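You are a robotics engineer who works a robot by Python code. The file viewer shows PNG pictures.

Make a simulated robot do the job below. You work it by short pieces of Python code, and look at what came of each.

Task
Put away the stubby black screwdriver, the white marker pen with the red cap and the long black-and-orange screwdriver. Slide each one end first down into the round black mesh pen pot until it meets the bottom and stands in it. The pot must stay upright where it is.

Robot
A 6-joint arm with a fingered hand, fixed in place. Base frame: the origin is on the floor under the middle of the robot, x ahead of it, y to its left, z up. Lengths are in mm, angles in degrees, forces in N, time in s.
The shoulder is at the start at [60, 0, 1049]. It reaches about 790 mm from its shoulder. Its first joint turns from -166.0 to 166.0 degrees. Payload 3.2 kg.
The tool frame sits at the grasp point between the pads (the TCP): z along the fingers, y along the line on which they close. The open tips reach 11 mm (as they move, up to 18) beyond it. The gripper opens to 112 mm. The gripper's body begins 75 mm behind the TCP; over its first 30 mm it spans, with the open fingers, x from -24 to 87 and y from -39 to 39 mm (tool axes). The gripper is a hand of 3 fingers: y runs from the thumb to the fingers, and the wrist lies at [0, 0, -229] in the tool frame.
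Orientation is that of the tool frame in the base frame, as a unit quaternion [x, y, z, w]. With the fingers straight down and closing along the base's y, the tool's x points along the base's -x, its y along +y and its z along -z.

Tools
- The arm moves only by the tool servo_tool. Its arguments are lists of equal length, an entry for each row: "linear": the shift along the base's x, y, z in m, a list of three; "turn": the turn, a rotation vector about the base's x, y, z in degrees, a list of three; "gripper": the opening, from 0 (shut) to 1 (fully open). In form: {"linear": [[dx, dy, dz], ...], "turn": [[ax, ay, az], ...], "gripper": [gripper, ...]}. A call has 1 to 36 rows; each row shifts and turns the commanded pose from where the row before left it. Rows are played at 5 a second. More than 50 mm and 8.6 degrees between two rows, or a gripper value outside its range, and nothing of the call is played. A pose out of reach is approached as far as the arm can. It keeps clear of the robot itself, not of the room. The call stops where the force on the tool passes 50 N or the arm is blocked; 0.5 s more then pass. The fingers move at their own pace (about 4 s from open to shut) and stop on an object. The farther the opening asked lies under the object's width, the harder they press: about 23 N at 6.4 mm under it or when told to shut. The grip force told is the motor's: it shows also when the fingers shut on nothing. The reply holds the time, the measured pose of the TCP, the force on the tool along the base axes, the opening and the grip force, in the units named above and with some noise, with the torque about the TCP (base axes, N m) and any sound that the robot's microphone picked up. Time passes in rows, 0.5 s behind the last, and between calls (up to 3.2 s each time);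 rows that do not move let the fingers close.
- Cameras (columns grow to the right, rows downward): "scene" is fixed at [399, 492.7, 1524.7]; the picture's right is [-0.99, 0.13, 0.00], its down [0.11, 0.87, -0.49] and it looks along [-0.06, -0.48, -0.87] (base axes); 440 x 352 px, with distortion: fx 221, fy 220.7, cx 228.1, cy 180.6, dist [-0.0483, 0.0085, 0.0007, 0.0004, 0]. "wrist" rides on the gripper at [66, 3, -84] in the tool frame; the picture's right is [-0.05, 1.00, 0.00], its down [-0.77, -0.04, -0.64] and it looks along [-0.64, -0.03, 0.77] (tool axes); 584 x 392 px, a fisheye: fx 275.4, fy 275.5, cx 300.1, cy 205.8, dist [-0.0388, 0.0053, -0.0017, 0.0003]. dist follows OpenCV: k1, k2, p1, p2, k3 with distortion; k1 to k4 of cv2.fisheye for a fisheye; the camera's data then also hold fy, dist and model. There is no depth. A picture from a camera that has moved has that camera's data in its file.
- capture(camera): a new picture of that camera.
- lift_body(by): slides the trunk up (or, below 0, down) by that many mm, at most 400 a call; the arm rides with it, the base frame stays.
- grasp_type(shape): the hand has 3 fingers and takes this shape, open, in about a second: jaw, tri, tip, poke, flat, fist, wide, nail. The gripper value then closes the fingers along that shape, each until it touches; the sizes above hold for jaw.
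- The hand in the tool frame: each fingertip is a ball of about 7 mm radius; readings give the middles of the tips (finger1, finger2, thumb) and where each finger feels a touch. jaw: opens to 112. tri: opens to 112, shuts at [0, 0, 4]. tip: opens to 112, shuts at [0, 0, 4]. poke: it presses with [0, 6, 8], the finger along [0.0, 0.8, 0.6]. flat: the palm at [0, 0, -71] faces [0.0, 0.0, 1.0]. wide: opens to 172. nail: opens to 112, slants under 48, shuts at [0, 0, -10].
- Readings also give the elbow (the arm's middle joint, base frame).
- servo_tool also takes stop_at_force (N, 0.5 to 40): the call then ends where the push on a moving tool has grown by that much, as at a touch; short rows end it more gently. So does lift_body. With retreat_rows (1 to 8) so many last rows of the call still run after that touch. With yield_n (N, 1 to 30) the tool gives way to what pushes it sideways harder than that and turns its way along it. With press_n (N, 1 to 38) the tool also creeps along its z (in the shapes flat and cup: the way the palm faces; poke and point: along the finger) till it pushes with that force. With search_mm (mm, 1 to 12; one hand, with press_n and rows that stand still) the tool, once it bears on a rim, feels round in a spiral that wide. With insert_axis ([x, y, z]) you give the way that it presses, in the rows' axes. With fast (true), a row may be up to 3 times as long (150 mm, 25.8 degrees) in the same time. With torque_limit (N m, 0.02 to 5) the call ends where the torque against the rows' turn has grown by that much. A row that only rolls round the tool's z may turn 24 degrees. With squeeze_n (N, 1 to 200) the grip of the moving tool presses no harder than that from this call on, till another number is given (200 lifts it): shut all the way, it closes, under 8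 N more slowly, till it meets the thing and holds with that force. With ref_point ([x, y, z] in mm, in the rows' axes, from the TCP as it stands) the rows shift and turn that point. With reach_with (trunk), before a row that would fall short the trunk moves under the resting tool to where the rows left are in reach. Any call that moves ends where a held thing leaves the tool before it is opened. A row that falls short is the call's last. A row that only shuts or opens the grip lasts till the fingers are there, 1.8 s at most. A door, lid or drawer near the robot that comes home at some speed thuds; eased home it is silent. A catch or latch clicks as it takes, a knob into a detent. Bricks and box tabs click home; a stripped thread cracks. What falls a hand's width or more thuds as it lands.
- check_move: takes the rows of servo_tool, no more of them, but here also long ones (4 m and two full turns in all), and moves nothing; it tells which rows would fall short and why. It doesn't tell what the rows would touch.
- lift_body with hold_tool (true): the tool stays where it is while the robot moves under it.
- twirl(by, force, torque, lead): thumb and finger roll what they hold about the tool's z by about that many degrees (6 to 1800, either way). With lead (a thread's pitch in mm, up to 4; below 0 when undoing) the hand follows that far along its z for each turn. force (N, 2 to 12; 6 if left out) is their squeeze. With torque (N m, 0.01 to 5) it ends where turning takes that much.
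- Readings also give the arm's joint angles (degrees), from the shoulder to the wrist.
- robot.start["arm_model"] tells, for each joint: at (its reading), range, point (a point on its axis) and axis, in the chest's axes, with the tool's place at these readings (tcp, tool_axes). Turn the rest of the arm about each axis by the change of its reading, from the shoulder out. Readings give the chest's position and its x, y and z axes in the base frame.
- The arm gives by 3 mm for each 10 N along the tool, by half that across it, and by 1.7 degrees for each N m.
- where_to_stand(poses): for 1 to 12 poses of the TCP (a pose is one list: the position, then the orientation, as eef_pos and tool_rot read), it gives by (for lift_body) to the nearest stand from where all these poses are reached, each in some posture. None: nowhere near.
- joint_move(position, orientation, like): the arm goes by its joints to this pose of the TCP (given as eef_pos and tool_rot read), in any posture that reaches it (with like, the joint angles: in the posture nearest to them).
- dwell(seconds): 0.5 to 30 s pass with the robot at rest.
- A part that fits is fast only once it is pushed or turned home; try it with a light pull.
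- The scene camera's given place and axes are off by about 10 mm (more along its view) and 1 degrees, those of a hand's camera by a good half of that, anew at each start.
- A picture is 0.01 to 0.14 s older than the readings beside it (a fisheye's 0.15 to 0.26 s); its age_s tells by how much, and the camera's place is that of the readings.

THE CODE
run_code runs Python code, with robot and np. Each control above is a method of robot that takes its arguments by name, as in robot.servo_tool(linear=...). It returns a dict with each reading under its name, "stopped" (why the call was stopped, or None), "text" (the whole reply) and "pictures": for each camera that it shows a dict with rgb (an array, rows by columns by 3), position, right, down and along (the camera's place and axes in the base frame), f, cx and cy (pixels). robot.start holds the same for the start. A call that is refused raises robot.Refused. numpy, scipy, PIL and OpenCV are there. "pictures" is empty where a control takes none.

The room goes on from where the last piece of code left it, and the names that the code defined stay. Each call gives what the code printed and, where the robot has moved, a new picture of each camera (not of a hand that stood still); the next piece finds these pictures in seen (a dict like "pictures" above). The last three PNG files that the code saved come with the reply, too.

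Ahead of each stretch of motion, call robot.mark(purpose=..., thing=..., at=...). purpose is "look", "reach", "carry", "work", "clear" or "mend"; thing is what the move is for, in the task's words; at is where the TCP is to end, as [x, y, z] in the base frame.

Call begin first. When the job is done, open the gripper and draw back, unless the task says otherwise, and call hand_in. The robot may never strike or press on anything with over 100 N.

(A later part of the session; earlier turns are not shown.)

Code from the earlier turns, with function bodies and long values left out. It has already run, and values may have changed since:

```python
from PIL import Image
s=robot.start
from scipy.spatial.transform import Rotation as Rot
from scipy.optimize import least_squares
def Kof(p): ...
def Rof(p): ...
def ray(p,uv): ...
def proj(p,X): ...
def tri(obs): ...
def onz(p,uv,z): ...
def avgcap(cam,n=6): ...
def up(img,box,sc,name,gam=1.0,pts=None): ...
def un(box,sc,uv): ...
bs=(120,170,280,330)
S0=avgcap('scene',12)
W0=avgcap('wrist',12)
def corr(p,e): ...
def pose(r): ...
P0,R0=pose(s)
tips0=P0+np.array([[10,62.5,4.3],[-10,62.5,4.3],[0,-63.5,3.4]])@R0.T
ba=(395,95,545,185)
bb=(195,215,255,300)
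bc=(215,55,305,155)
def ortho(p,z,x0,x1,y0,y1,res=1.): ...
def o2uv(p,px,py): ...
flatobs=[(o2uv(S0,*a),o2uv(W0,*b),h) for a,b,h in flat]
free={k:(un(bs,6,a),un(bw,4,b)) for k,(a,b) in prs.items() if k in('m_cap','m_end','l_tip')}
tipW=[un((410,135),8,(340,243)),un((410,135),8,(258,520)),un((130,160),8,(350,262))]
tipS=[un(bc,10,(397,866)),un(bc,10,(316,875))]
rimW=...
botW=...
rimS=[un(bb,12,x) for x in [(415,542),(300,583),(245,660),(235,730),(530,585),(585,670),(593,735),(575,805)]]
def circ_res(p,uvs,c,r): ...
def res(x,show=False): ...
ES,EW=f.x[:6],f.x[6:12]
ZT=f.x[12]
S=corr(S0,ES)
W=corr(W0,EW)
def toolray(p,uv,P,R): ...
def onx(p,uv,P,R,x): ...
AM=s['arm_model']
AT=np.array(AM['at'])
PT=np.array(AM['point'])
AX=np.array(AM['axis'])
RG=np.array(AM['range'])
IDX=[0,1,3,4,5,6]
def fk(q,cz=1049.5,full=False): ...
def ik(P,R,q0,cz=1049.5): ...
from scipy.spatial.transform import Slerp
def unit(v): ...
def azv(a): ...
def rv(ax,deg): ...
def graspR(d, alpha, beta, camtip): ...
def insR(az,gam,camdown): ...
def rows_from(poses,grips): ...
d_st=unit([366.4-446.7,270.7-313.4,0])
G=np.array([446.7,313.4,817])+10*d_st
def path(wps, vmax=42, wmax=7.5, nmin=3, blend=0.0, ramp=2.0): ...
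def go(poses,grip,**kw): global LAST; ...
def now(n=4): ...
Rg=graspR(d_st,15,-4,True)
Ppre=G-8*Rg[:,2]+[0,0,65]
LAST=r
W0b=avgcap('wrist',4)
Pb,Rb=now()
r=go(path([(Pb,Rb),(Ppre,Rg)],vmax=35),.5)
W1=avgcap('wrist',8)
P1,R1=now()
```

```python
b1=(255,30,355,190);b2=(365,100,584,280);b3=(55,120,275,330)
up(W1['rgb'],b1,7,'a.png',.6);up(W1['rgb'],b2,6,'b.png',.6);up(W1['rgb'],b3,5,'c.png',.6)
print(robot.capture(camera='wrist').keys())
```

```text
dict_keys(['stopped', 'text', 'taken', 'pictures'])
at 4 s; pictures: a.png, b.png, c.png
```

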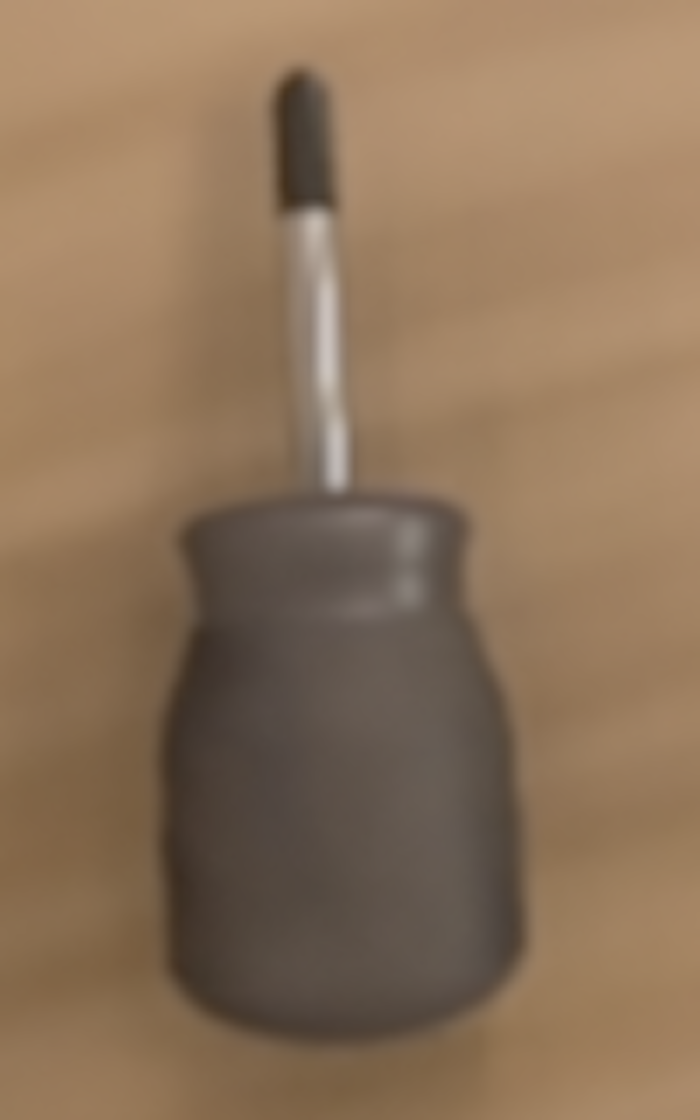

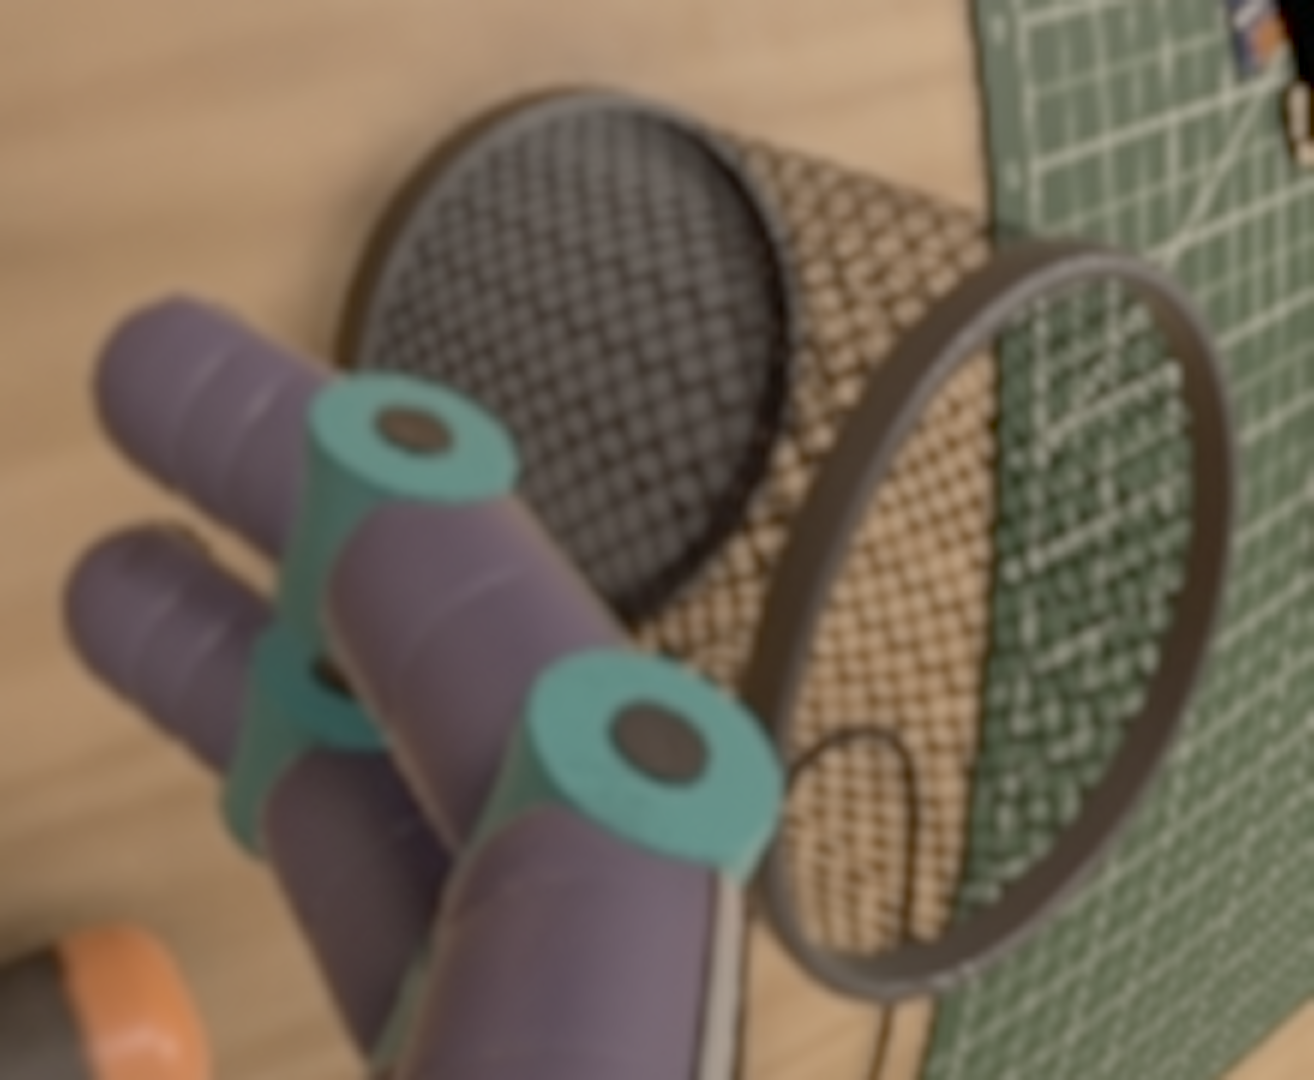

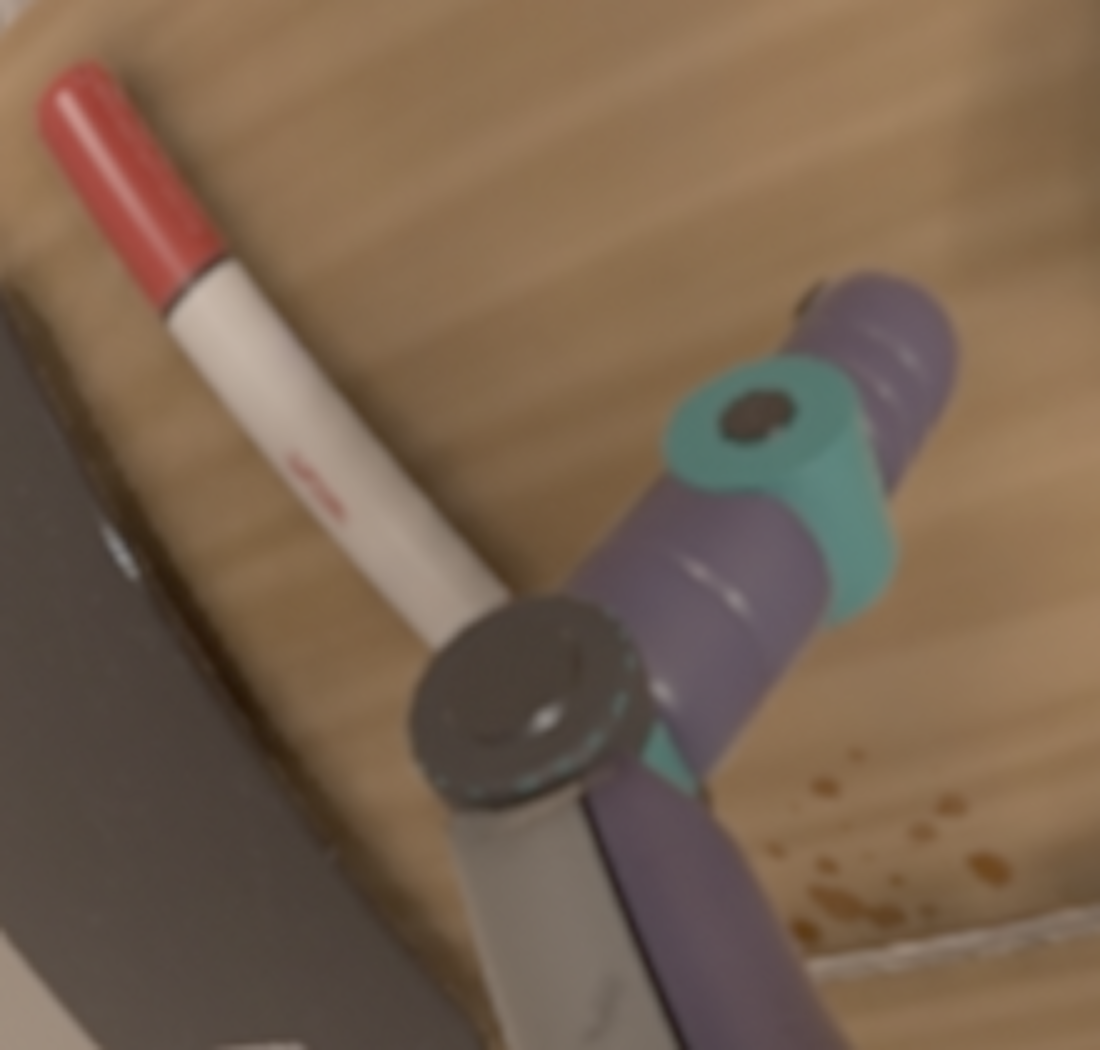

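```python
Wc1=corr(W1,EW)
os_=[ortho(p,ZT,530,660,240,370,.28) for p in (S,W,Wc1)]
Image.fromarray((255*(np.clip(np.hstack(os_),0,255)/255)**.7).astype(np.uint8)).save('a.png')
os_=[ortho(p,ZT+2,150,430,380,660,.6) for p in (S,W,Wc1)]
Image.fromarray((255*(np.clip(np.hstack(os_),0,255)/255)**.7).astype(np.uint8)).save('b.png')
os_=[ortho(p,ZT+15,340,680,0,460,.72) for p in (S,W,Wc1)]
Image.fromarray((255*(np.clip(np.hstack(os_),0,255)/255)**.7).astype(np.uint8)).save('c.png')
```

```text
at 4 s; pictures: a.png, b.png, c.png
```

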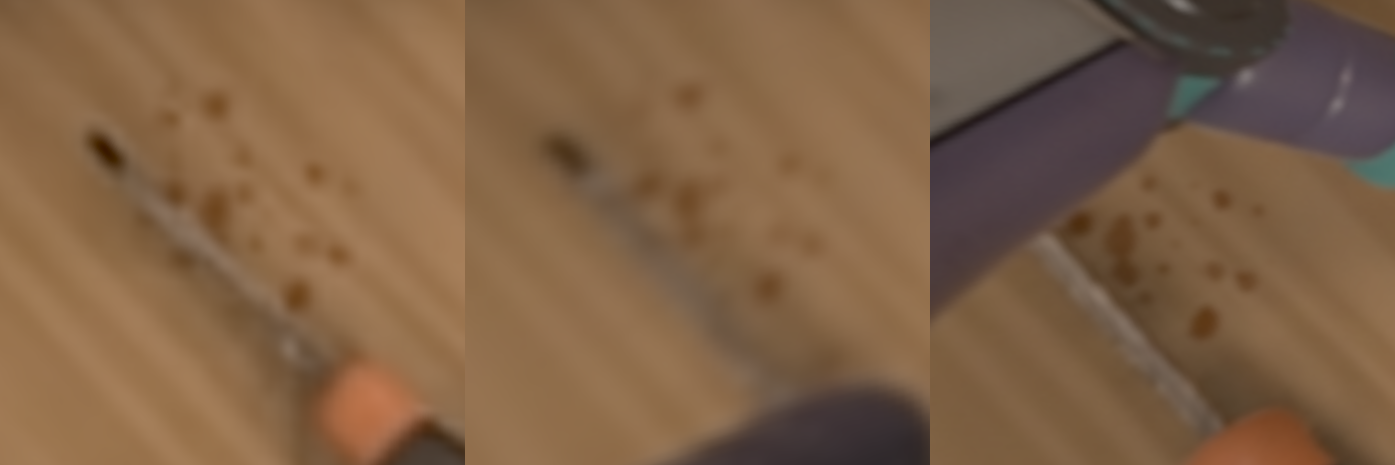

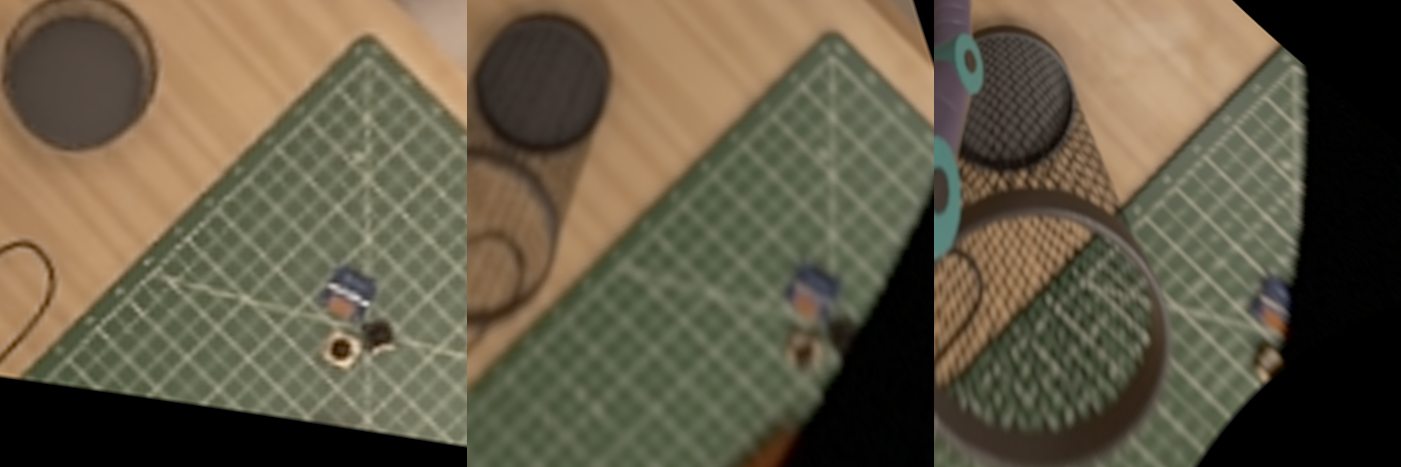

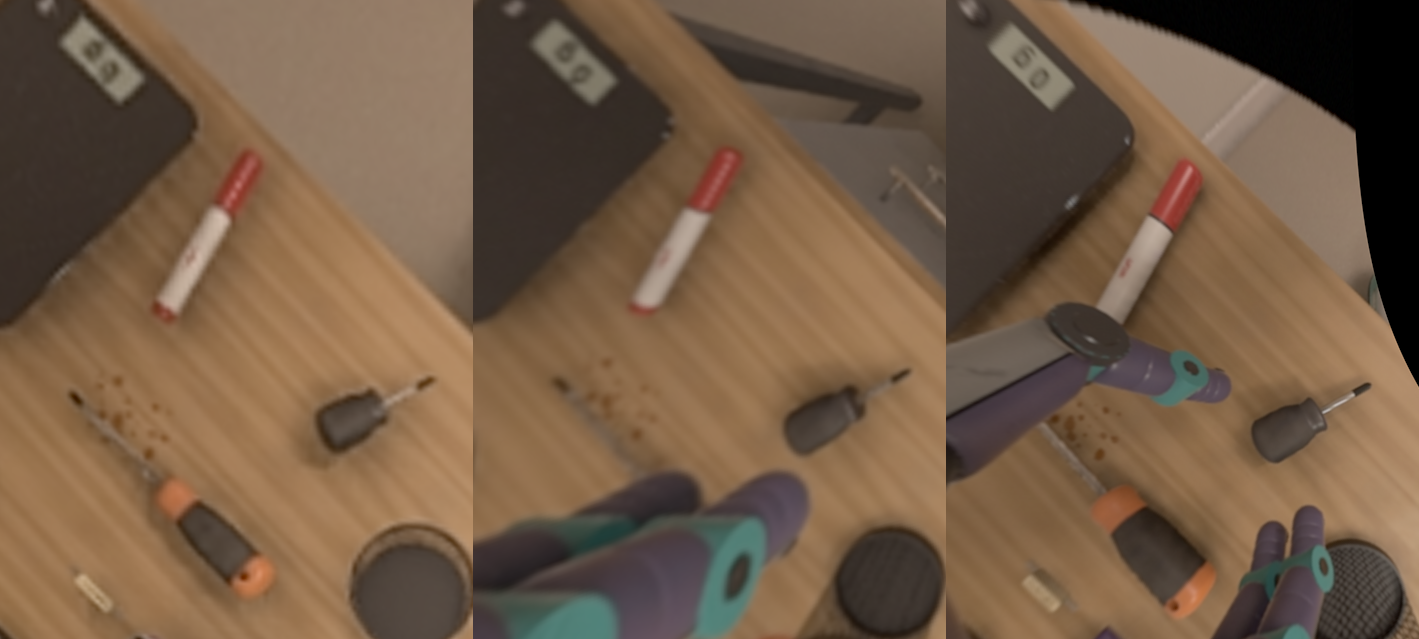

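```python
VW={'S0':S0,'W0':W0,'W1':W1};CC={'S0':S,'W0':W,'W1':Wc1}
def oo(z,x1,y0,res,wd,*pts):
    return {k:proj(CC[k],[x1-res*(p[0]-i*wd),y0+res*p[1],z])[0] for i,(k,p) in enumerate(zip(('S0','W0','W1'),pts)) if p}
A_=(ZT,660,240,.28,465);B_=(ZT+2,430,380,.6,467);C_=(ZT+15,680,0,.72,473)
PTS={ 's1':(oo(*A_,(297,296),(768,287),(1204,323)),0),'s2':(oo(*A_,(314,173),(790,161),(1222,199)),0),'s3':(oo(*A_,(338,255),(813,244),(1246,279)),0),
's4':(oo(*A_,(176,192),(648,185),(1080,223)),0),'s5':(oo(*A_,(216,104),(688,96),None),0),
'mat0':(oo(*B_,(367,56),(832,55),None),2),'mat1':(oo(*B_,(153,277),(620,270),(1081,281)),2),'corner':({'S0':flatobs[0][0],'W0':flatobs[0][1]},0),
'lcd1':(oo(*C_,(123,103),(594,106),(1055,110)),None),'lcd2':(oo(*C_,(146,81),(616,84),(1075,91)),None),'lcd3':(oo(*C_,(60,39),(530,42),(989,44)),None),
'logo':(oo(*C_,(191,255),(664,256),(1126,268)),None),'lhole':(oo(*C_,(244,576),None,(1176,607)),None),'fuse':(oo(*C_,(95,593),None,(1042,593)),None),
'sttip':({'S0':un(bb,12,(391,134)),'W0':un(ba,8,(117,108)),'W1':un(b1,7,(301,68))},None),
'stblk':({'S0':un(bb,12,(347,164)),'W0':un(ba,8,(144,176)),'W1':un(b1,7,(308,208))},None),
'ltip':({'S0':free['l_tip'][0],'W0':free['l_tip'][1]},None)}
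KN=[('W0',tips0[i],tipW[i],2.5) for i in range(3)]+[('S0',tips0[i],tipS[i],.7) for i in range(2)]
t1=P1+np.array([[9.3,35.3,4.6],[-9.3,35.3,4.6],[0,-35.7,3.]])@R1.T
KN+=[('W1',t1[0],un(b2,6,(178,380)),1.5),('W1',t1[1],un(b2,6,(141,604)),1.5),('W1',t1[2],un(b3,5,(883,347)),1.5)]
CIR=[('W0','rimmid',rimW),('S0','rimmid',rimS),
 ('W1','rimtop',[un(b2,6,x) for x in [(1090,259),(1000,293),(930,372),(865,480),(818,600),(790,710),(778,880),(820,970),(885,992),(980,968),(1080,888),(1165,760),(1215,620),(1230,470),(1210,350),(1160,281)]]),
 ('W1','foottop',[un(b2,6,x) for x in [(600,101),(510,130),(440,200),(390,290),(368,360),(690,118),(760,190),(793,290),(789,400),(755,500),(700,575)]]),
 ('W1','footlow',[un(b2,6,x) for x in [(500,105),(430,163),(375,240),(342,325)]]),
 ('W0','footlow',botW[:3])]
def bundle(show=True):
    global ES,EW,ZT,POT,CC,XP
    vk=list(VW);pk=list(PTS);nv=len(vk)
    def cams(x): return {k:corr(corr(VW[k],x[:6] if k[0]=='S' else x[6:12]),x[18+6*i:24+6*i]) for i,k in enumerate(vk)}
    def res(x):
        C=cams(x);zt,px,py,h,rr,hf=x[12:18];X=x[18+6*nv:].reshape(-1,3)
        r=list(x[:6]/np.array([7,7,12,.7,.7,.7]))+list(x[6:12]/np.array([4,4,6,.45,.45,.45]))
        for i,k in enumerate(vk): r+=list(x[18+6*i:24+6*i]/np.array([.7,.7,.7,.15,.15,.15])*(20 if k[0]=='S' else 1))
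        for j,k in enumerate(pk):
            ob,hh=PTS[k]
            for v,uv in ob.items(): r+=list((proj(C[v],X[j])[0]-uv)/(.35 if v[0]=='S' else .55))
            if hh is not None: r.append((X[j,2]-zt-hh)/(.2 if hh==0 else 1))
        for v,Xk,uv,sg in KN: r+=list((proj(C[v],Xk)[0]-uv)/sg)
        D={'rimmid':(h-2,rr),'rimtop':(h,rr),'foottop':(hf,rr),'footlow':(0.5,rr+1.3)}
        for v,kind,uvs in CIR: r+=list(np.array(circ_res(C[v],uvs,np.array([px,py,zt+D[kind][0]]),D[kind][1]))/.8)
        return np.array(r)
    C={k:corr(VW[k],ES if k[0]=='S' else EW) for k in vk}
    X0=[tri([(C[v],uv) for v,uv in PTS[k][0].items()])[0] for k in pk]
    f=least_squares(res,np.r_[ES,EW,ZT,384,430,92,39,7,np.zeros(6*nv),np.ravel(X0)],loss='soft_l1',max_nfev=40)
    x=f.x;ES,EW,ZT,POT=x[:6],x[6:12],x[12],x[13:18];CC=cams(x);XP=dict(zip(pk,x[18+6*nv:].reshape(-1,3)))
    sd=np.sqrt(np.diag(np.linalg.inv(f.jac.T@f.jac)))
    print('ES',np.round(ES,2).tolist(),'EW',np.round(EW,2).tolist(),'ZT',ZT,'POT',POT,'sd',sd[:18],'rms',np.sqrt(np.mean(f.fun**2)))
    print(np.round(x[18:18+6*nv].reshape(-1,6),2).tolist())
    if show: print(XP);print(f.fun)
bundle()
```

```text
ES [2.84, 3.49, 2.29, -0.33, 0.13, 0.24] EW [-4.82, 4.61, -7.07, -0.11, -0.24, -0.14] ZT 799.6054766523442 POT [386.1 437.8  96.4  40.3   7.2] sd [3.6 3.7 2.9 0.3 0.3 0.2 0.9 0.8 1.2 0.3 0.3 0.3 1.8 0.9 1.4 0.8 0.4 0.9] rms 0.6675499828767264
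[[0.0, 0.0, 0.0, -0.0, 0.0, 0.0], [-0.28, 0.53, 0.03, -0.31, 0.19, -0.07], [0.17, -0.37, -0.1, 0.21, -0.42, 0.05]]
{'s1': array([581.6, 328.5, 799.6]), 's2': array([576.3, 293.6, 799.6]), 's3': array([569.7, 316.4, 799.6]), 's4': array([616. , 300. , 799.6]), 's5': array([604.4, 274.5, 799.6]), 'mat0': array([211.4, 419.3, 801.7]), 'mat1': array([339.7, 552.9, 800.8]), 'corner': array([646.4, -58.3, 799.6]), 'lcd1': array([594.8,  80.8, 817.7]), 'lcd2': array([581.2,  65.4, 816.2]), 'lcd3': array([640.3,  35. , 818.2]), 'logo': array([547.8, 190.5, 814.3]), 'lhole': array([504.3, 422.9, 830.2]), 'fuse': array([619.9, 432.2, 806. ]), 'sttip': array([370.1, 274.9, 806.8]), 'stblk': array([383.3, 281.8, 809.6]), 'ltip': array([638.1, 285.3, 803.6])}
[ 0.4  0.5  0.2 -0.5  0.2  0.3 -1.2  1.2 -1.2 -0.3 -0.5 -0.3  0.   0.
  0.  -0.   0.   0.  -0.4  0.8  0.  -2.1  1.3 -0.5  0.2 -0.5 -0.1  1.4
 -2.8  0.3 -0.1 -0.  -0.2 -0.1  0.1 -0.   0.   0.4 -0.3  0.5  0.7 -0.1
 -0.  -0.1  0.2 -0.6 -0.2  0.7  0.4  0.  -0.  -0.2  0.7  0.  -0.  -0.2
 -0.3  0.1  0.   0.  -0.   0.1 -0.  -0.1  0.1 -0.1 -0.1  0.1 -0.  -0.5
 -0.6 -0.6  1.1  0.8 -0.8  0.9 -1.8  0.9  1.1 -0.1  0.5  0.2 -0.4 -0.4
 -0.1  0.5 -1.5  1.2  0.2  0.4 -0.4 -0.9  0.4  0.1 -0.4 -0.5 -0.   0.6
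 -0.7  1.8  0.4 -0.  -0.5 -0.4  1.2  0.3 -0.3  0.2 -0.6 -0.4  0.3 -0.2
 -0.3  0.2 -0.2  0.1  0.1 -0.1 -0.4 -0.4 -0.  -0.2  0.1  0.1 -0.4 -0.3
  0.3 -0.4 -1.2 -0.  -1.2  0.1  0.1  0.1  0.2 -0.3 -0.2 -0.3  0.5  0.6
  0.7 -1.2 -0.3  0.2 -0.   0.8  0.7  0.2 -2.1 -1.6 -0.5 -0.2 -0.4 -0.8
  0.5  0.5  0.3 -0.4  0.4 -0.  -0.5 -1.4  0.   1.8  1.   0.6 -0.3 -1.1
 -0.4  0.2  0.   1.4  2.   1.1  0.4 -0.7 -0.3 -0.6  0.1  0.2 -0.6 -0.4
  0.4  0.9  0.5  0.  -0.3 -0.2 -0.3 -0.  -0.9 -0.5  0.2 -0.8 -0.4 -0.7]
at 4 s; pictures: none, as the robot has not moved
```

```python
silW1=[un(b1,7,x) for x in [(180,535),(200,512),(260,496),(400,493),(452,503),(472,525),(464,570),(466,612),(498,680),(514,750),(523,850),(526,930),(508,980),(465,1020),(400,1040),(330,1045),(260,1036),(205,1010),(170,965),(162,860),(162,760),(174,690),(196,622),(193,580)]]
silS=[un(bb,12,x) for x in [(228,180),(200,195),(160,208),(115,235),(85,268),(90,305),(115,345),(150,367),(195,342),(232,305),(280,262)]]
silW0=[un(ba,8,x) for x in [(143,305),(152,370),(165,440),(195,502),(235,518),(290,503),(323,462),(312,400),(280,335),(245,275)]]
def sdf_rev(X,A,d,ss,rr):
    v=X-A;t=v@d;rho=np.linalg.norm(v-t[...,None]*d,axis=-1)
    poly=np.array([(ss[0],0)]+list(zip(ss,rr))+[(ss[-1],0)]);q=np.stack([t,rho],-1)[...,None,:]
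    a=poly[:-1];b=poly[1:]-a;u=np.clip(((q-a)*b).sum(-1)/np.maximum((b*b).sum(-1),1e-9),0,1)
    dist=np.linalg.norm(q-a-u[...,None]*b,axis=-1).min(-1)
    ins=(t>ss[0])&(t<ss[-1])&(rho<np.interp(t,ss,rr));return np.where(ins,-dist,dist)
def silres(p,uvs,A,d,ss,rr,span=70):
    out=[];c=A+d*(ss[0]+ss[-1])/2
    for uv in uvs:
        o,e=ray(p,uv);t=(c-o)@e+np.linspace(-span,span,281);out.append(sdf_rev(o+t[:,None]*e,A,d,ss,rr).min())
    return out
def stprof(x):
    L,lh,r0,r1,r2,r3,r4,r5=x
    n=L-lh;return [0,4,n-.01,n,n+2,n+.2*lh,n+.45*lh,n+.7*lh,L-6,L-2,L],[1,3,3,r0-1,r0,r1,r2,r3,r4,(r4*.6+r5*.4),r5]
def dirv(az,el): return azv(az)*np.cos(np.radians(el))+np.array([0,0,np.sin(np.radians(el))])
def rs(x):
    A=x[:3];d=dirv(*x[3:5]);ss,rr=stprof(x[5:]);r=[]
    r+=list(np.array(silres(CC['W1'],silW1,A,d,ss,rr))/.4)+list(np.array(silres(CC['S0'],silS,A,d,ss,rr))/1.2)+list(np.array(silres(CC['W0'],silW0,A,d,ss,rr))/1.)
    for v in ('S0','W0','W1'): r+=list((proj(CC[v],A)[0]-PTS['sttip'][0][v])/.6)
    low=min(A[2]+s_*d[2]-r_*np.hypot(d[0],d[1]) for s_,r_ in zip(ss,rr));r.append((low-ZT)/1.);r.append((x[-1]-11)/1.5)
    return np.array(r)
f=least_squares(rs,[370,275,807,27,7,94,50,13,12,16,17,16.5,11],diff_step=1e-4,max_nfev=40);print(f.x,f.fun)
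stA=f.x[:3];std=dirv(*f.x[3:5]);stP=stprof(f.x[5:]);print(np.array(stP),stA+std*f.x[5])
for n,uv,x in [('f1 dist',un(b2,6,(414,429)),17.5),('f1 mid',un(b2,6,(659,742)),19),('th dist',un(b3,5,(757,415)),8.5),('th mid',un(b3,5,(513,675)),13),('f1 de',un(b2,6,(312,410)),17),('f1 de',un(b2,6,(517,465)),17),('th me',un(b3,5,(412,725)),11),('th me',un(b3,5,(650,680)),11)]:
    print(n,onx(CC['W1'],uv,P1,R1,x))
```

```text
[370.1 274.9 807.3  28.3   7.2  93.5  49.1  13.4  12.4  16.6  17.1  16.6
  10.4] [ 0.3 -0.5  0.9  0.2 -1.2  0.2 -0.8 -0.4  0.7 -0.6 -0.4  0.4 -0.2  0.5
  0.7  0.7 -0.1 -0.6  0.6  0.  -0.5  0.5 -0.1 -0.6  0.3  1.4  0.7  0.3
 -0.3 -0.4 -0.4  0.7  0.5 -0.2 -0.3 -0.2  0.5 -0.  -0.7 -1.  -1.  -0.4
  0.4  1.1  0.4 -0.2  0.  -0.1  0.3  0.  -0.4 -0.4 -0.4]
[[ 0.   4.  44.4 44.4 46.4 54.3 66.5 78.8 87.5 91.5 93.5]
 [ 1.   3.   3.  12.4 13.4 12.4 16.6 17.1 16.6 14.1 10.4]] [451.9 318.8 819. ]
f1 dist [ 17.5  44.1 -14. ]
f1 mid [ 19.   45.9 -43.5]
th dist [  8.5 -39.4 -16.6]
th mid [ 13.  -46.2 -46.2]
f1 de [ 17.   38.2 -11.1]
f1 de [ 17.   50.3 -17.1]
th me [ 11. -54. -49.]
th me [ 11.  -37.9 -44.5]
at 4 s; pictures: none, as the robot has not moved
```

```python
def orth(R): u,_,vt=np.linalg.svd(R);return u@vt
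RTC=R0.T@orth(Rof(W0));PTC=R0.T@(W0['position']-P0);print(PTC)
def campose(p):
    R=orth(Rof(p))@RTC.T;return p['position']-R@PTC,R
def now(n=4): return campose(avgcap('wrist',n))
Pn,Rn=campose(W1);print(Pn,P1,Ppre,np.round(np.degrees(Rot.from_matrix(Rn@Rg.T).as_rotvec()),2).tolist(),np.round(np.degrees(Rot.from_matrix(R1@Rg.T).as_rotvec()),2).tolist())
Cst=stA+std*83;Rg2=graspR(-azv(28.3),15,-4,True)@rv([0,0,1],10.6);Pg2=Cst-Rg2@[4.5,0,3.75];print(Cst,Pg2)
print(robot.check_move(**rows_from([(Pn,Rn),(Pg2,Rg2),(Pg2+[-10,-5,50],Rg2)],.4))['text'],ik(Pg2,Rg2,r['joint angles']))
```

```text
[ 67.3   3.7 -82. ]
[440.  311.8 889.5] [438.1 310.9 888.1] [440.  309.2 889.7] [0.08, -0.1, 0.32] [0.04, 0.01, 0.32]
[442.7 313.8 817.7] [447.8 315.5 820.1]
every row is in reach
fingertips at the last pose, as now bent (base frame): [[416.0, 338.0, 869.0], [435.0, 344.0, 863.0], [447.0, 275.0, 866.0]] (array([ -36.4,   77. ,    0. ,   29.7,  -27.8,  106.2, -106.5]), np.float64(2.2419987162031584e-13))
at 4 s; pictures: scene, wrist
```

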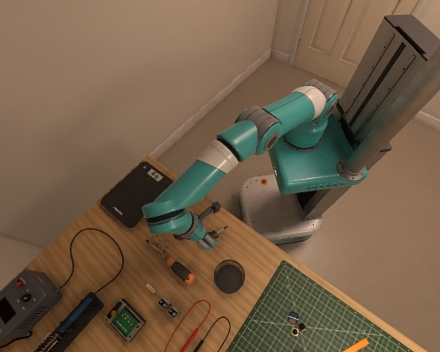

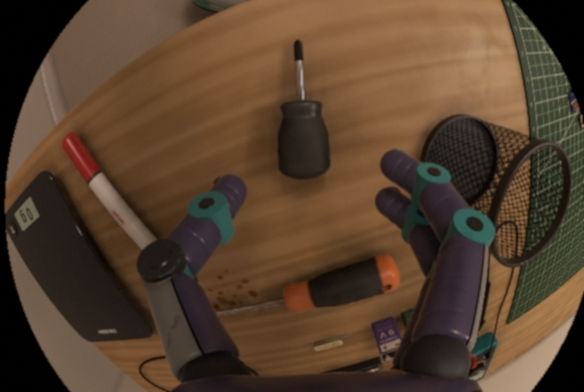

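```python
robot.mark(purpose='reach',thing='stubby black screwdriver',at=Pg2.round(1).tolist())
r=go(path([(P1,R1),(Pg2+[0,0,22],Rg2),(Pg2,Rg2)],vmax=14,blend=1),.43)
W2=avgcap('wrist',8);P2,R2=pose(r);print(Pg2,R2.T@(W2['position']-P2),R1.T@(W1['position']-P1))
# hand-eye as tied to the fingertips in view 1
HP=R1.T@(CC['W1']['position']-P1);HR=R1.T@Rof(CC['W1']);print(HP,R0.T@(CC['W0']['position']-P0))
def handcam(p,P,R):
    q=dict(p);q['position']=P+R@HP;q['right'],q['down'],q['along']=(R@HR).T;return q
def revpts(A,d,ss,rr,n=24):
    u=unit(np.cross(d,[0.1,0.2,1]));v=np.cross(d,u);a=np.linspace(0,2*np.pi,n,endpoint=False)
    return np.vstack([A+d*s_+r_*(np.outer(np.cos(a),u)+np.outer(np.sin(a),v)) for s_,r_ in zip(ss,rr)])
c2=handcam(W2,P2,R2);b4=(190,0,430,270)
up(W2['rgb'],b4,4,'a.png',.6,pts=proj(c2,revpts(stA,std,*stP)));up(W2['rgb'],b4,4,'b.png',.6)
```

```text
time: 5.6
eef_pos: [449.5, 313.3, 821.4]
tool_rot: [-0.155, 0.978, -0.009, -0.137]
contact_force: [0.1, 0.3, 0.0]
wrist_torque: [0.01, -0.01, 0.03]
gripper_width: 47.5
gripper_force: 0.1
shape: tip
fingertips: [[9.8, 31.6, 4.1], [-10.5, 30.8, 4.6], [0.1, -30.7, 4.2]]
joint angles: [-36.1, 77.7, 0.0, 28.0, -28.4, 107.8, -107.3]
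elbow: [299.9, 174.6, 1080.0]
joints allow a turn about the tool's z of: [280.0, -60.0]
trunk travel left (down, up): [-532.0, 58.0]
chest position: [-0.9, 0.2, 1049.8]
chest axes: [[1.0, 0.0, 0.0], [0.0, 1.0, -0.0001], [0.0, 0.0001, 1.0]]
[447.8 315.5 820.1] [ 64.    5.2 -82.3] [ 65.8   3.7 -83.8]
[ 67.3  -0.9 -92. ] [ 68.1  -1.4 -90.7]
at 6 s; pictures: scene, wrist, a.png, b.png
```

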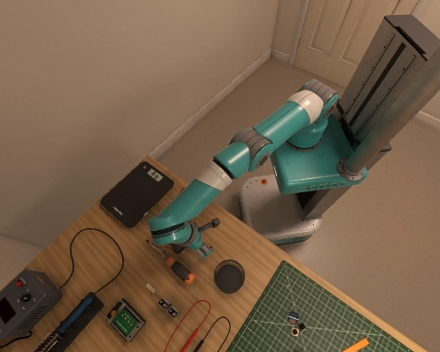

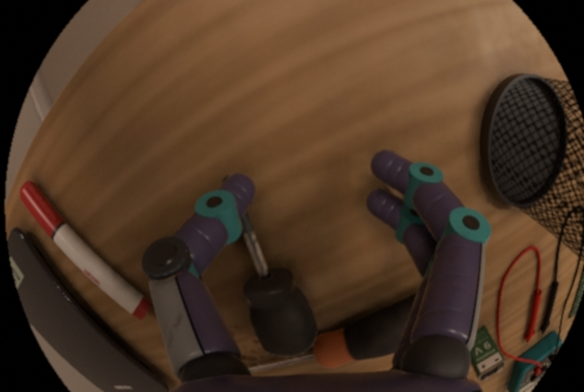

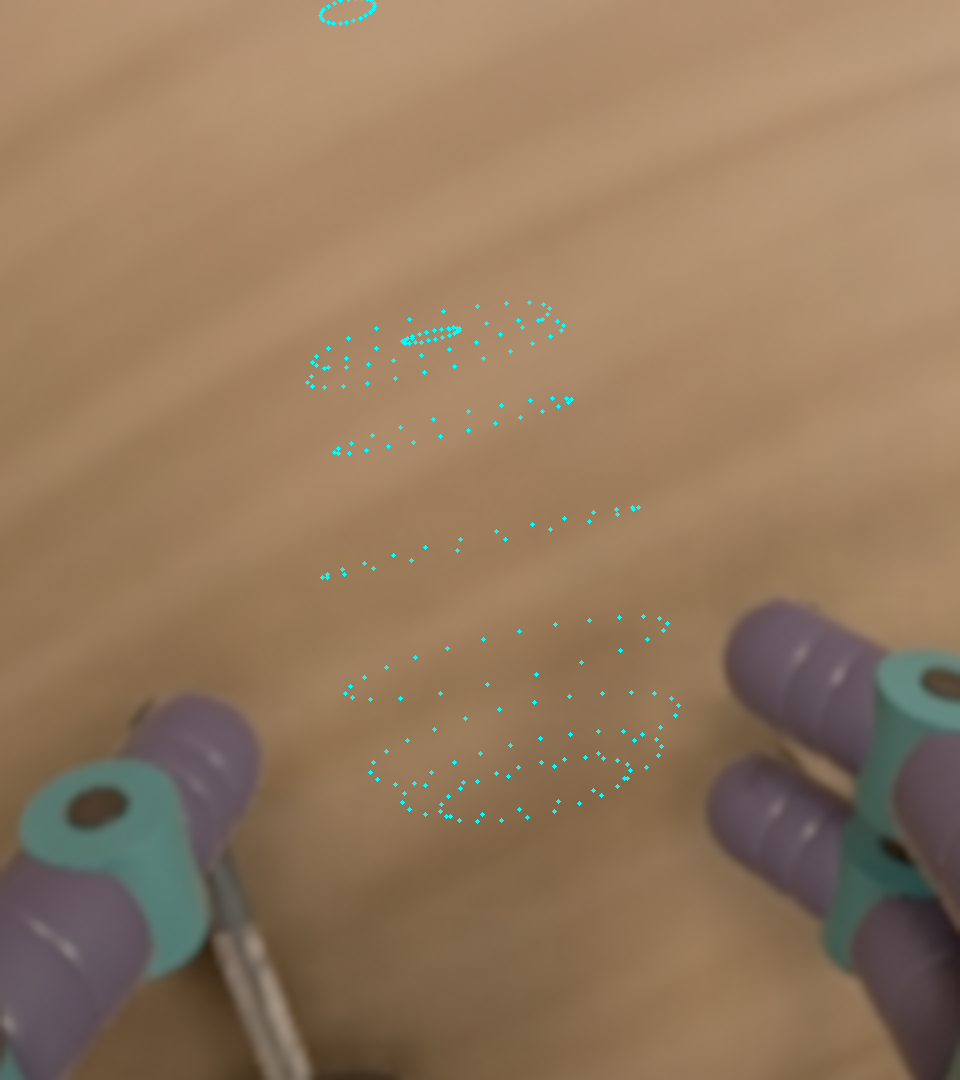

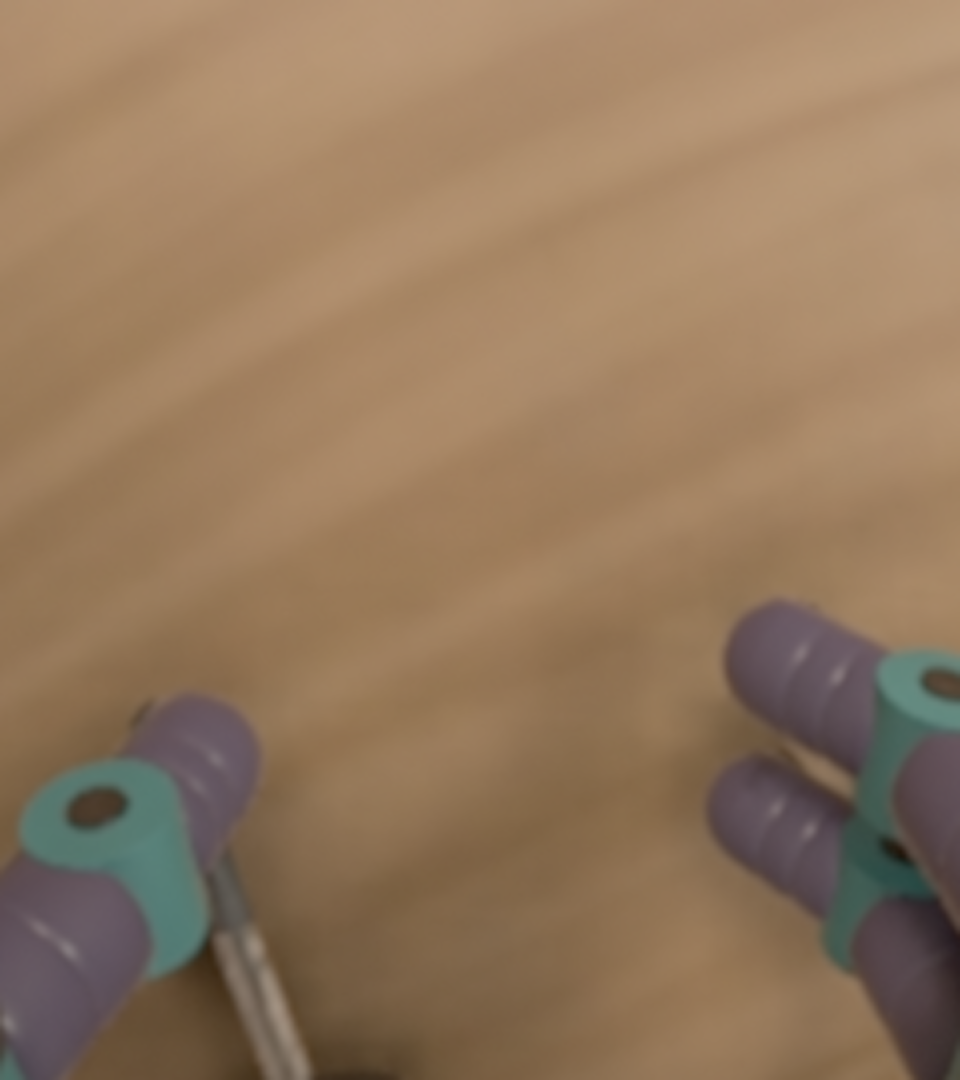

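```python
W2=avgcap('wrist',10);S2=avgcap('scene',10)
b5=(130,170,420,392)
up(W2['rgb'],b5,4,'a.png',.5);up(S2['rgb'],bs,6,'b.png',.6);up(W2['rgb'],(0,0,584,392),2,'c.png',.6)
print(campose(W2))
```

```text
(array([452.5, 315.7, 821. ]), array([[-0.9, -0.3, -0.3],
       [-0.3,  1. , -0.1],
       [ 0.3,  0. , -1. ]]))
at 6 s; pictures: a.png, b.png, c.png
```

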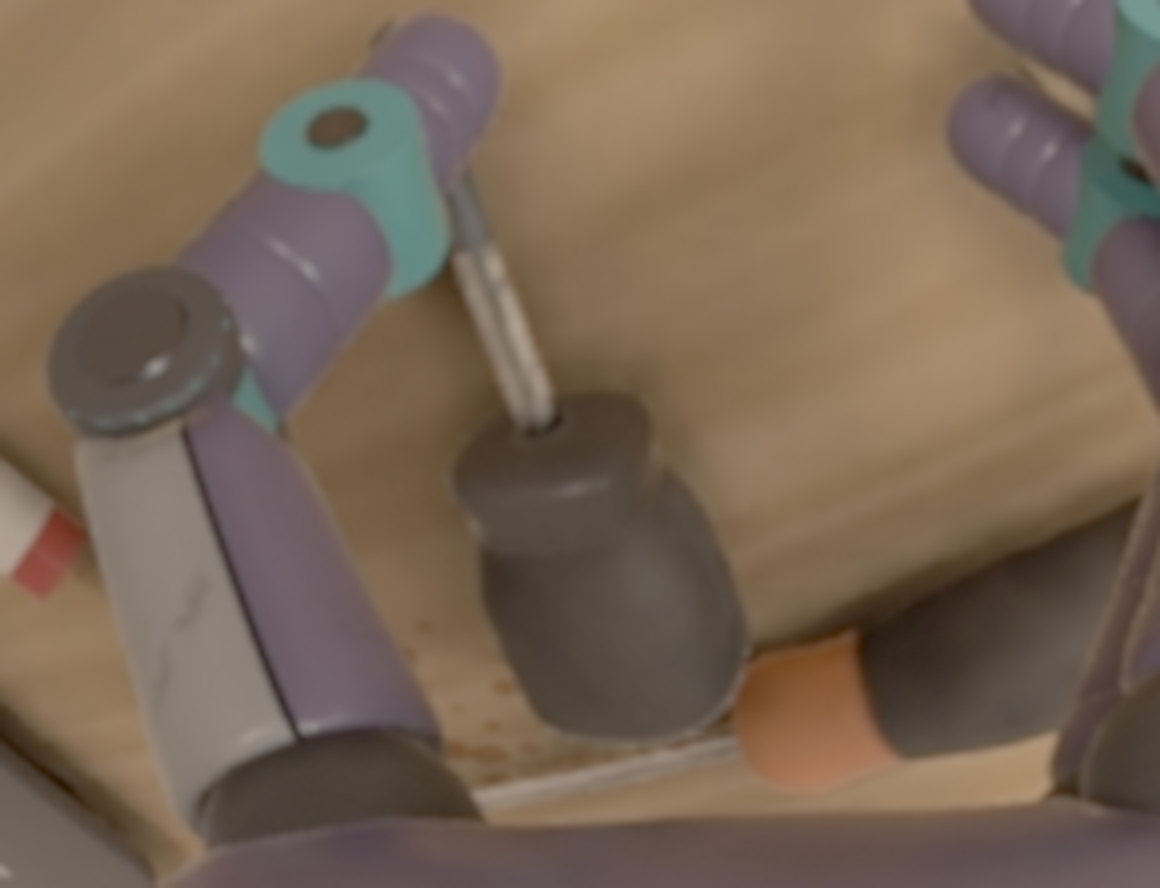

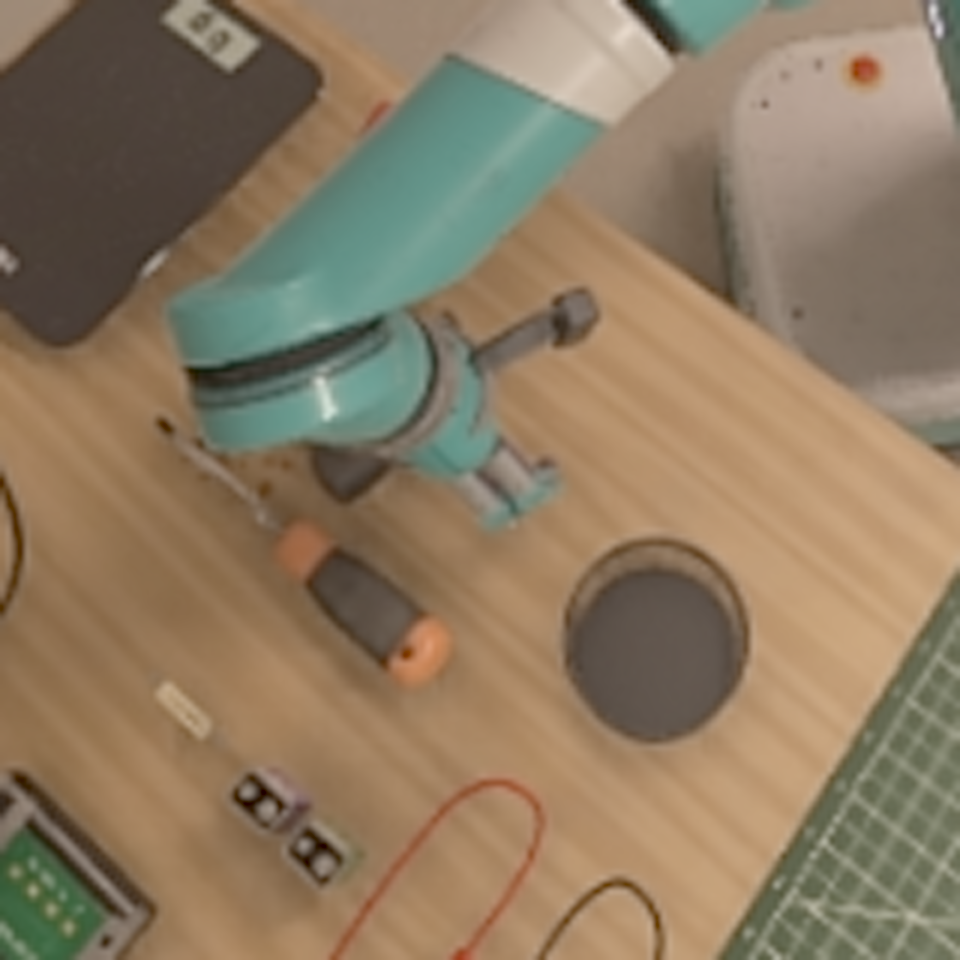

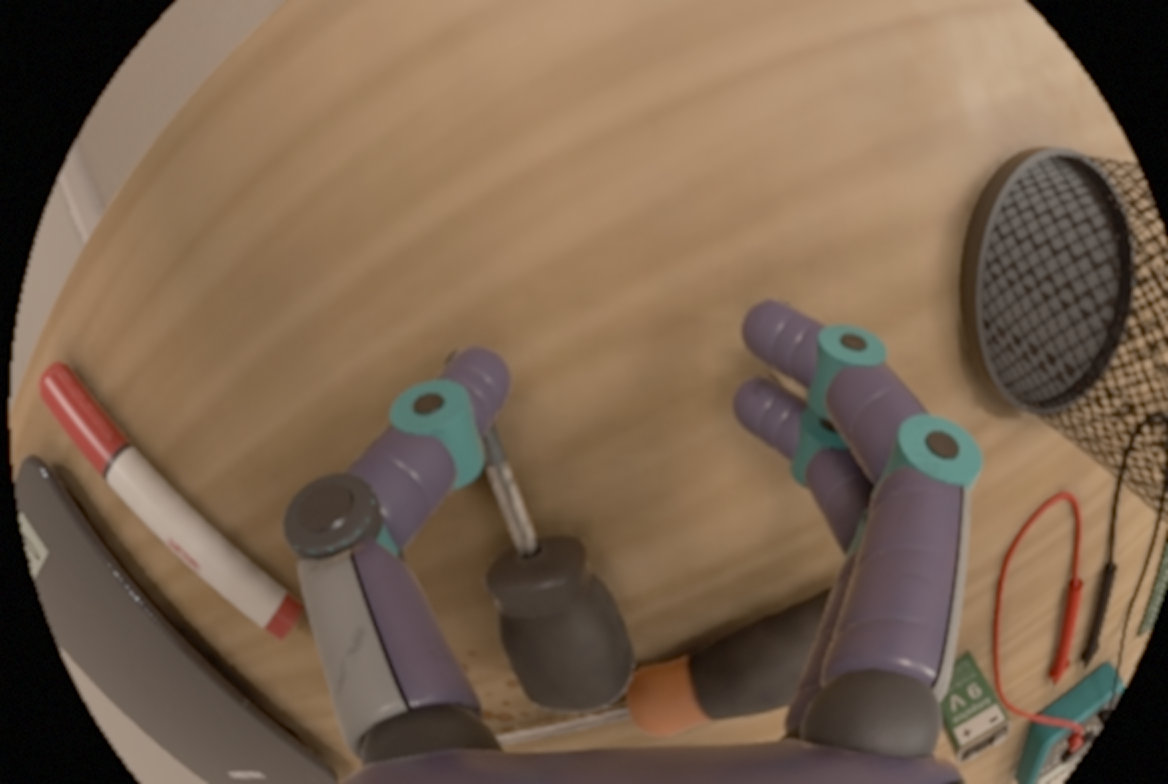

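```python
F2=(0,0,584,392)
VW['W2']=W2
PTS['s2'][0]['W2']=un(b5,4,(424,627));PTS['s3'][0]['W2']=un(b5,4,(503,686));PTS['s1'][0]['W2']=un(b5,4,(557,735))
del PTS['s1'][0]['W2']
PTS['logo'][0]['W2']=un(F2,2,(183,555))
t2=P2+np.array([[9.8,31.,4.4],[-9.8,31.,4.4],[0,-31.2,3.3]])@R2.T
KN+=[('W2',t2[0],un(b4,4,(788,660)),1.5),('W2',t2[1],un(b4,4,(765,807)),1.5),('W2',t2[2],un(b4,4,(199,755)),1.5)]
CIR+=[('W2','foottop',[un(F2,2,x) for x in [(1050,152),(1012,172),(988,225),(977,290),(985,360),(1012,400),(1045,412),(1090,385),(1122,325),(1134,255),(1118,195),(1085,161)]]),
('W2','footlow',[un(F2,2,x) for x in [(1000,168),(975,215),(962,280),(967,345)]])]
bundle(False)
silW2=[un(b5,4,x) for x in [(452,480),(470,435),(500,412),(580,395),(630,396),(651,430),(662,468),(700,505),(735,590),(749,650),(725,712),(670,738),(610,741),(555,725),(515,675),(485,605),(477,550),(464,515)]]
silS2=[un(bs,6,x) for x in [(314,460),(325,487),(345,501),(370,486)]]
def fitst(obs,x0,ontable=True):
    def rs(x):
        A=x[:3];d=dirv(*x[3:5]);r=[]
        for p,uv,sg in obs: r+=list(np.array(silres(p,uv,A,d,*stP))/sg)
        if ontable: r+=[(A[2]-ZT-7.3)/.7,(x[4]-7.2)/.7]
        return np.array(r)
    f=least_squares(rs,x0,diff_step=1e-4,max_nfev=40);print(f.x,f.fun);return f.x[:3],dirv(*f.x[3:5])
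shaft=[un(b5,4,x) for x in [(455,262),(494,245),(510,410),(552,395)]]
stA,std=fitst([(CC['W2'],silW2+shaft,.5),(CC['S0'],silS2,1.2)],[455,290,807,27,7.2])
print(stA+std*93.5,R2.T@(CC['W2']['position']-P2),R1.T@(CC['W1']['position']-P1),R0.T@(CC['W0']['position']-P0))
up(W2['rgb'],b5,4,'a.png',.5,pts=proj(CC['W2'],revpts(stA,std,*stP)))
```

```text
ES [3.26, 3.54, 4.25, -0.25, 0.08, 0.36] EW [-5.47, 3.91, -6.94, -0.03, -0.33, -0.11] ZT 800.3609473837508 POT [386.7 436.2  95.8  40.4   6.6] sd [3.5 3.6 2.8 0.3 0.3 0.2 0.8 0.8 1.3 0.2 0.3 0.2 1.8 0.8 1.4 0.7 0.4 0.5] rms 1.619326324886679
[[0.0, 0.0, 0.0, -0.0, 0.0, 0.0], [0.0, 0.93, 0.14, -0.48, 0.2, -0.06], [-0.05, 0.09, -0.49, 0.11, -0.48, 0.06], [-0.06, -0.93, 0.21, 0.05, -0.01, -0.01]]
[467.2 282.5 808.1  31.6   7.2] [ 0.4 -0.  -0.2 -2.   0.6  0.8  0.5  1.4 -0.1 -0.   1.6 -0.9 -2.1 -0.4
  1.   0.6  1.7  2.  -1.2 -0.3 -0.7 -0.9 -1.1  0.1 -0.1 -0.5  0.6 -0. ]
[546.2 331.1 819.8] [ 66.3  -0.2 -89.4] [ 67.7  -1.7 -92.1] [ 68.2  -1.7 -90.4]
at 6 s; pictures: a.png
```

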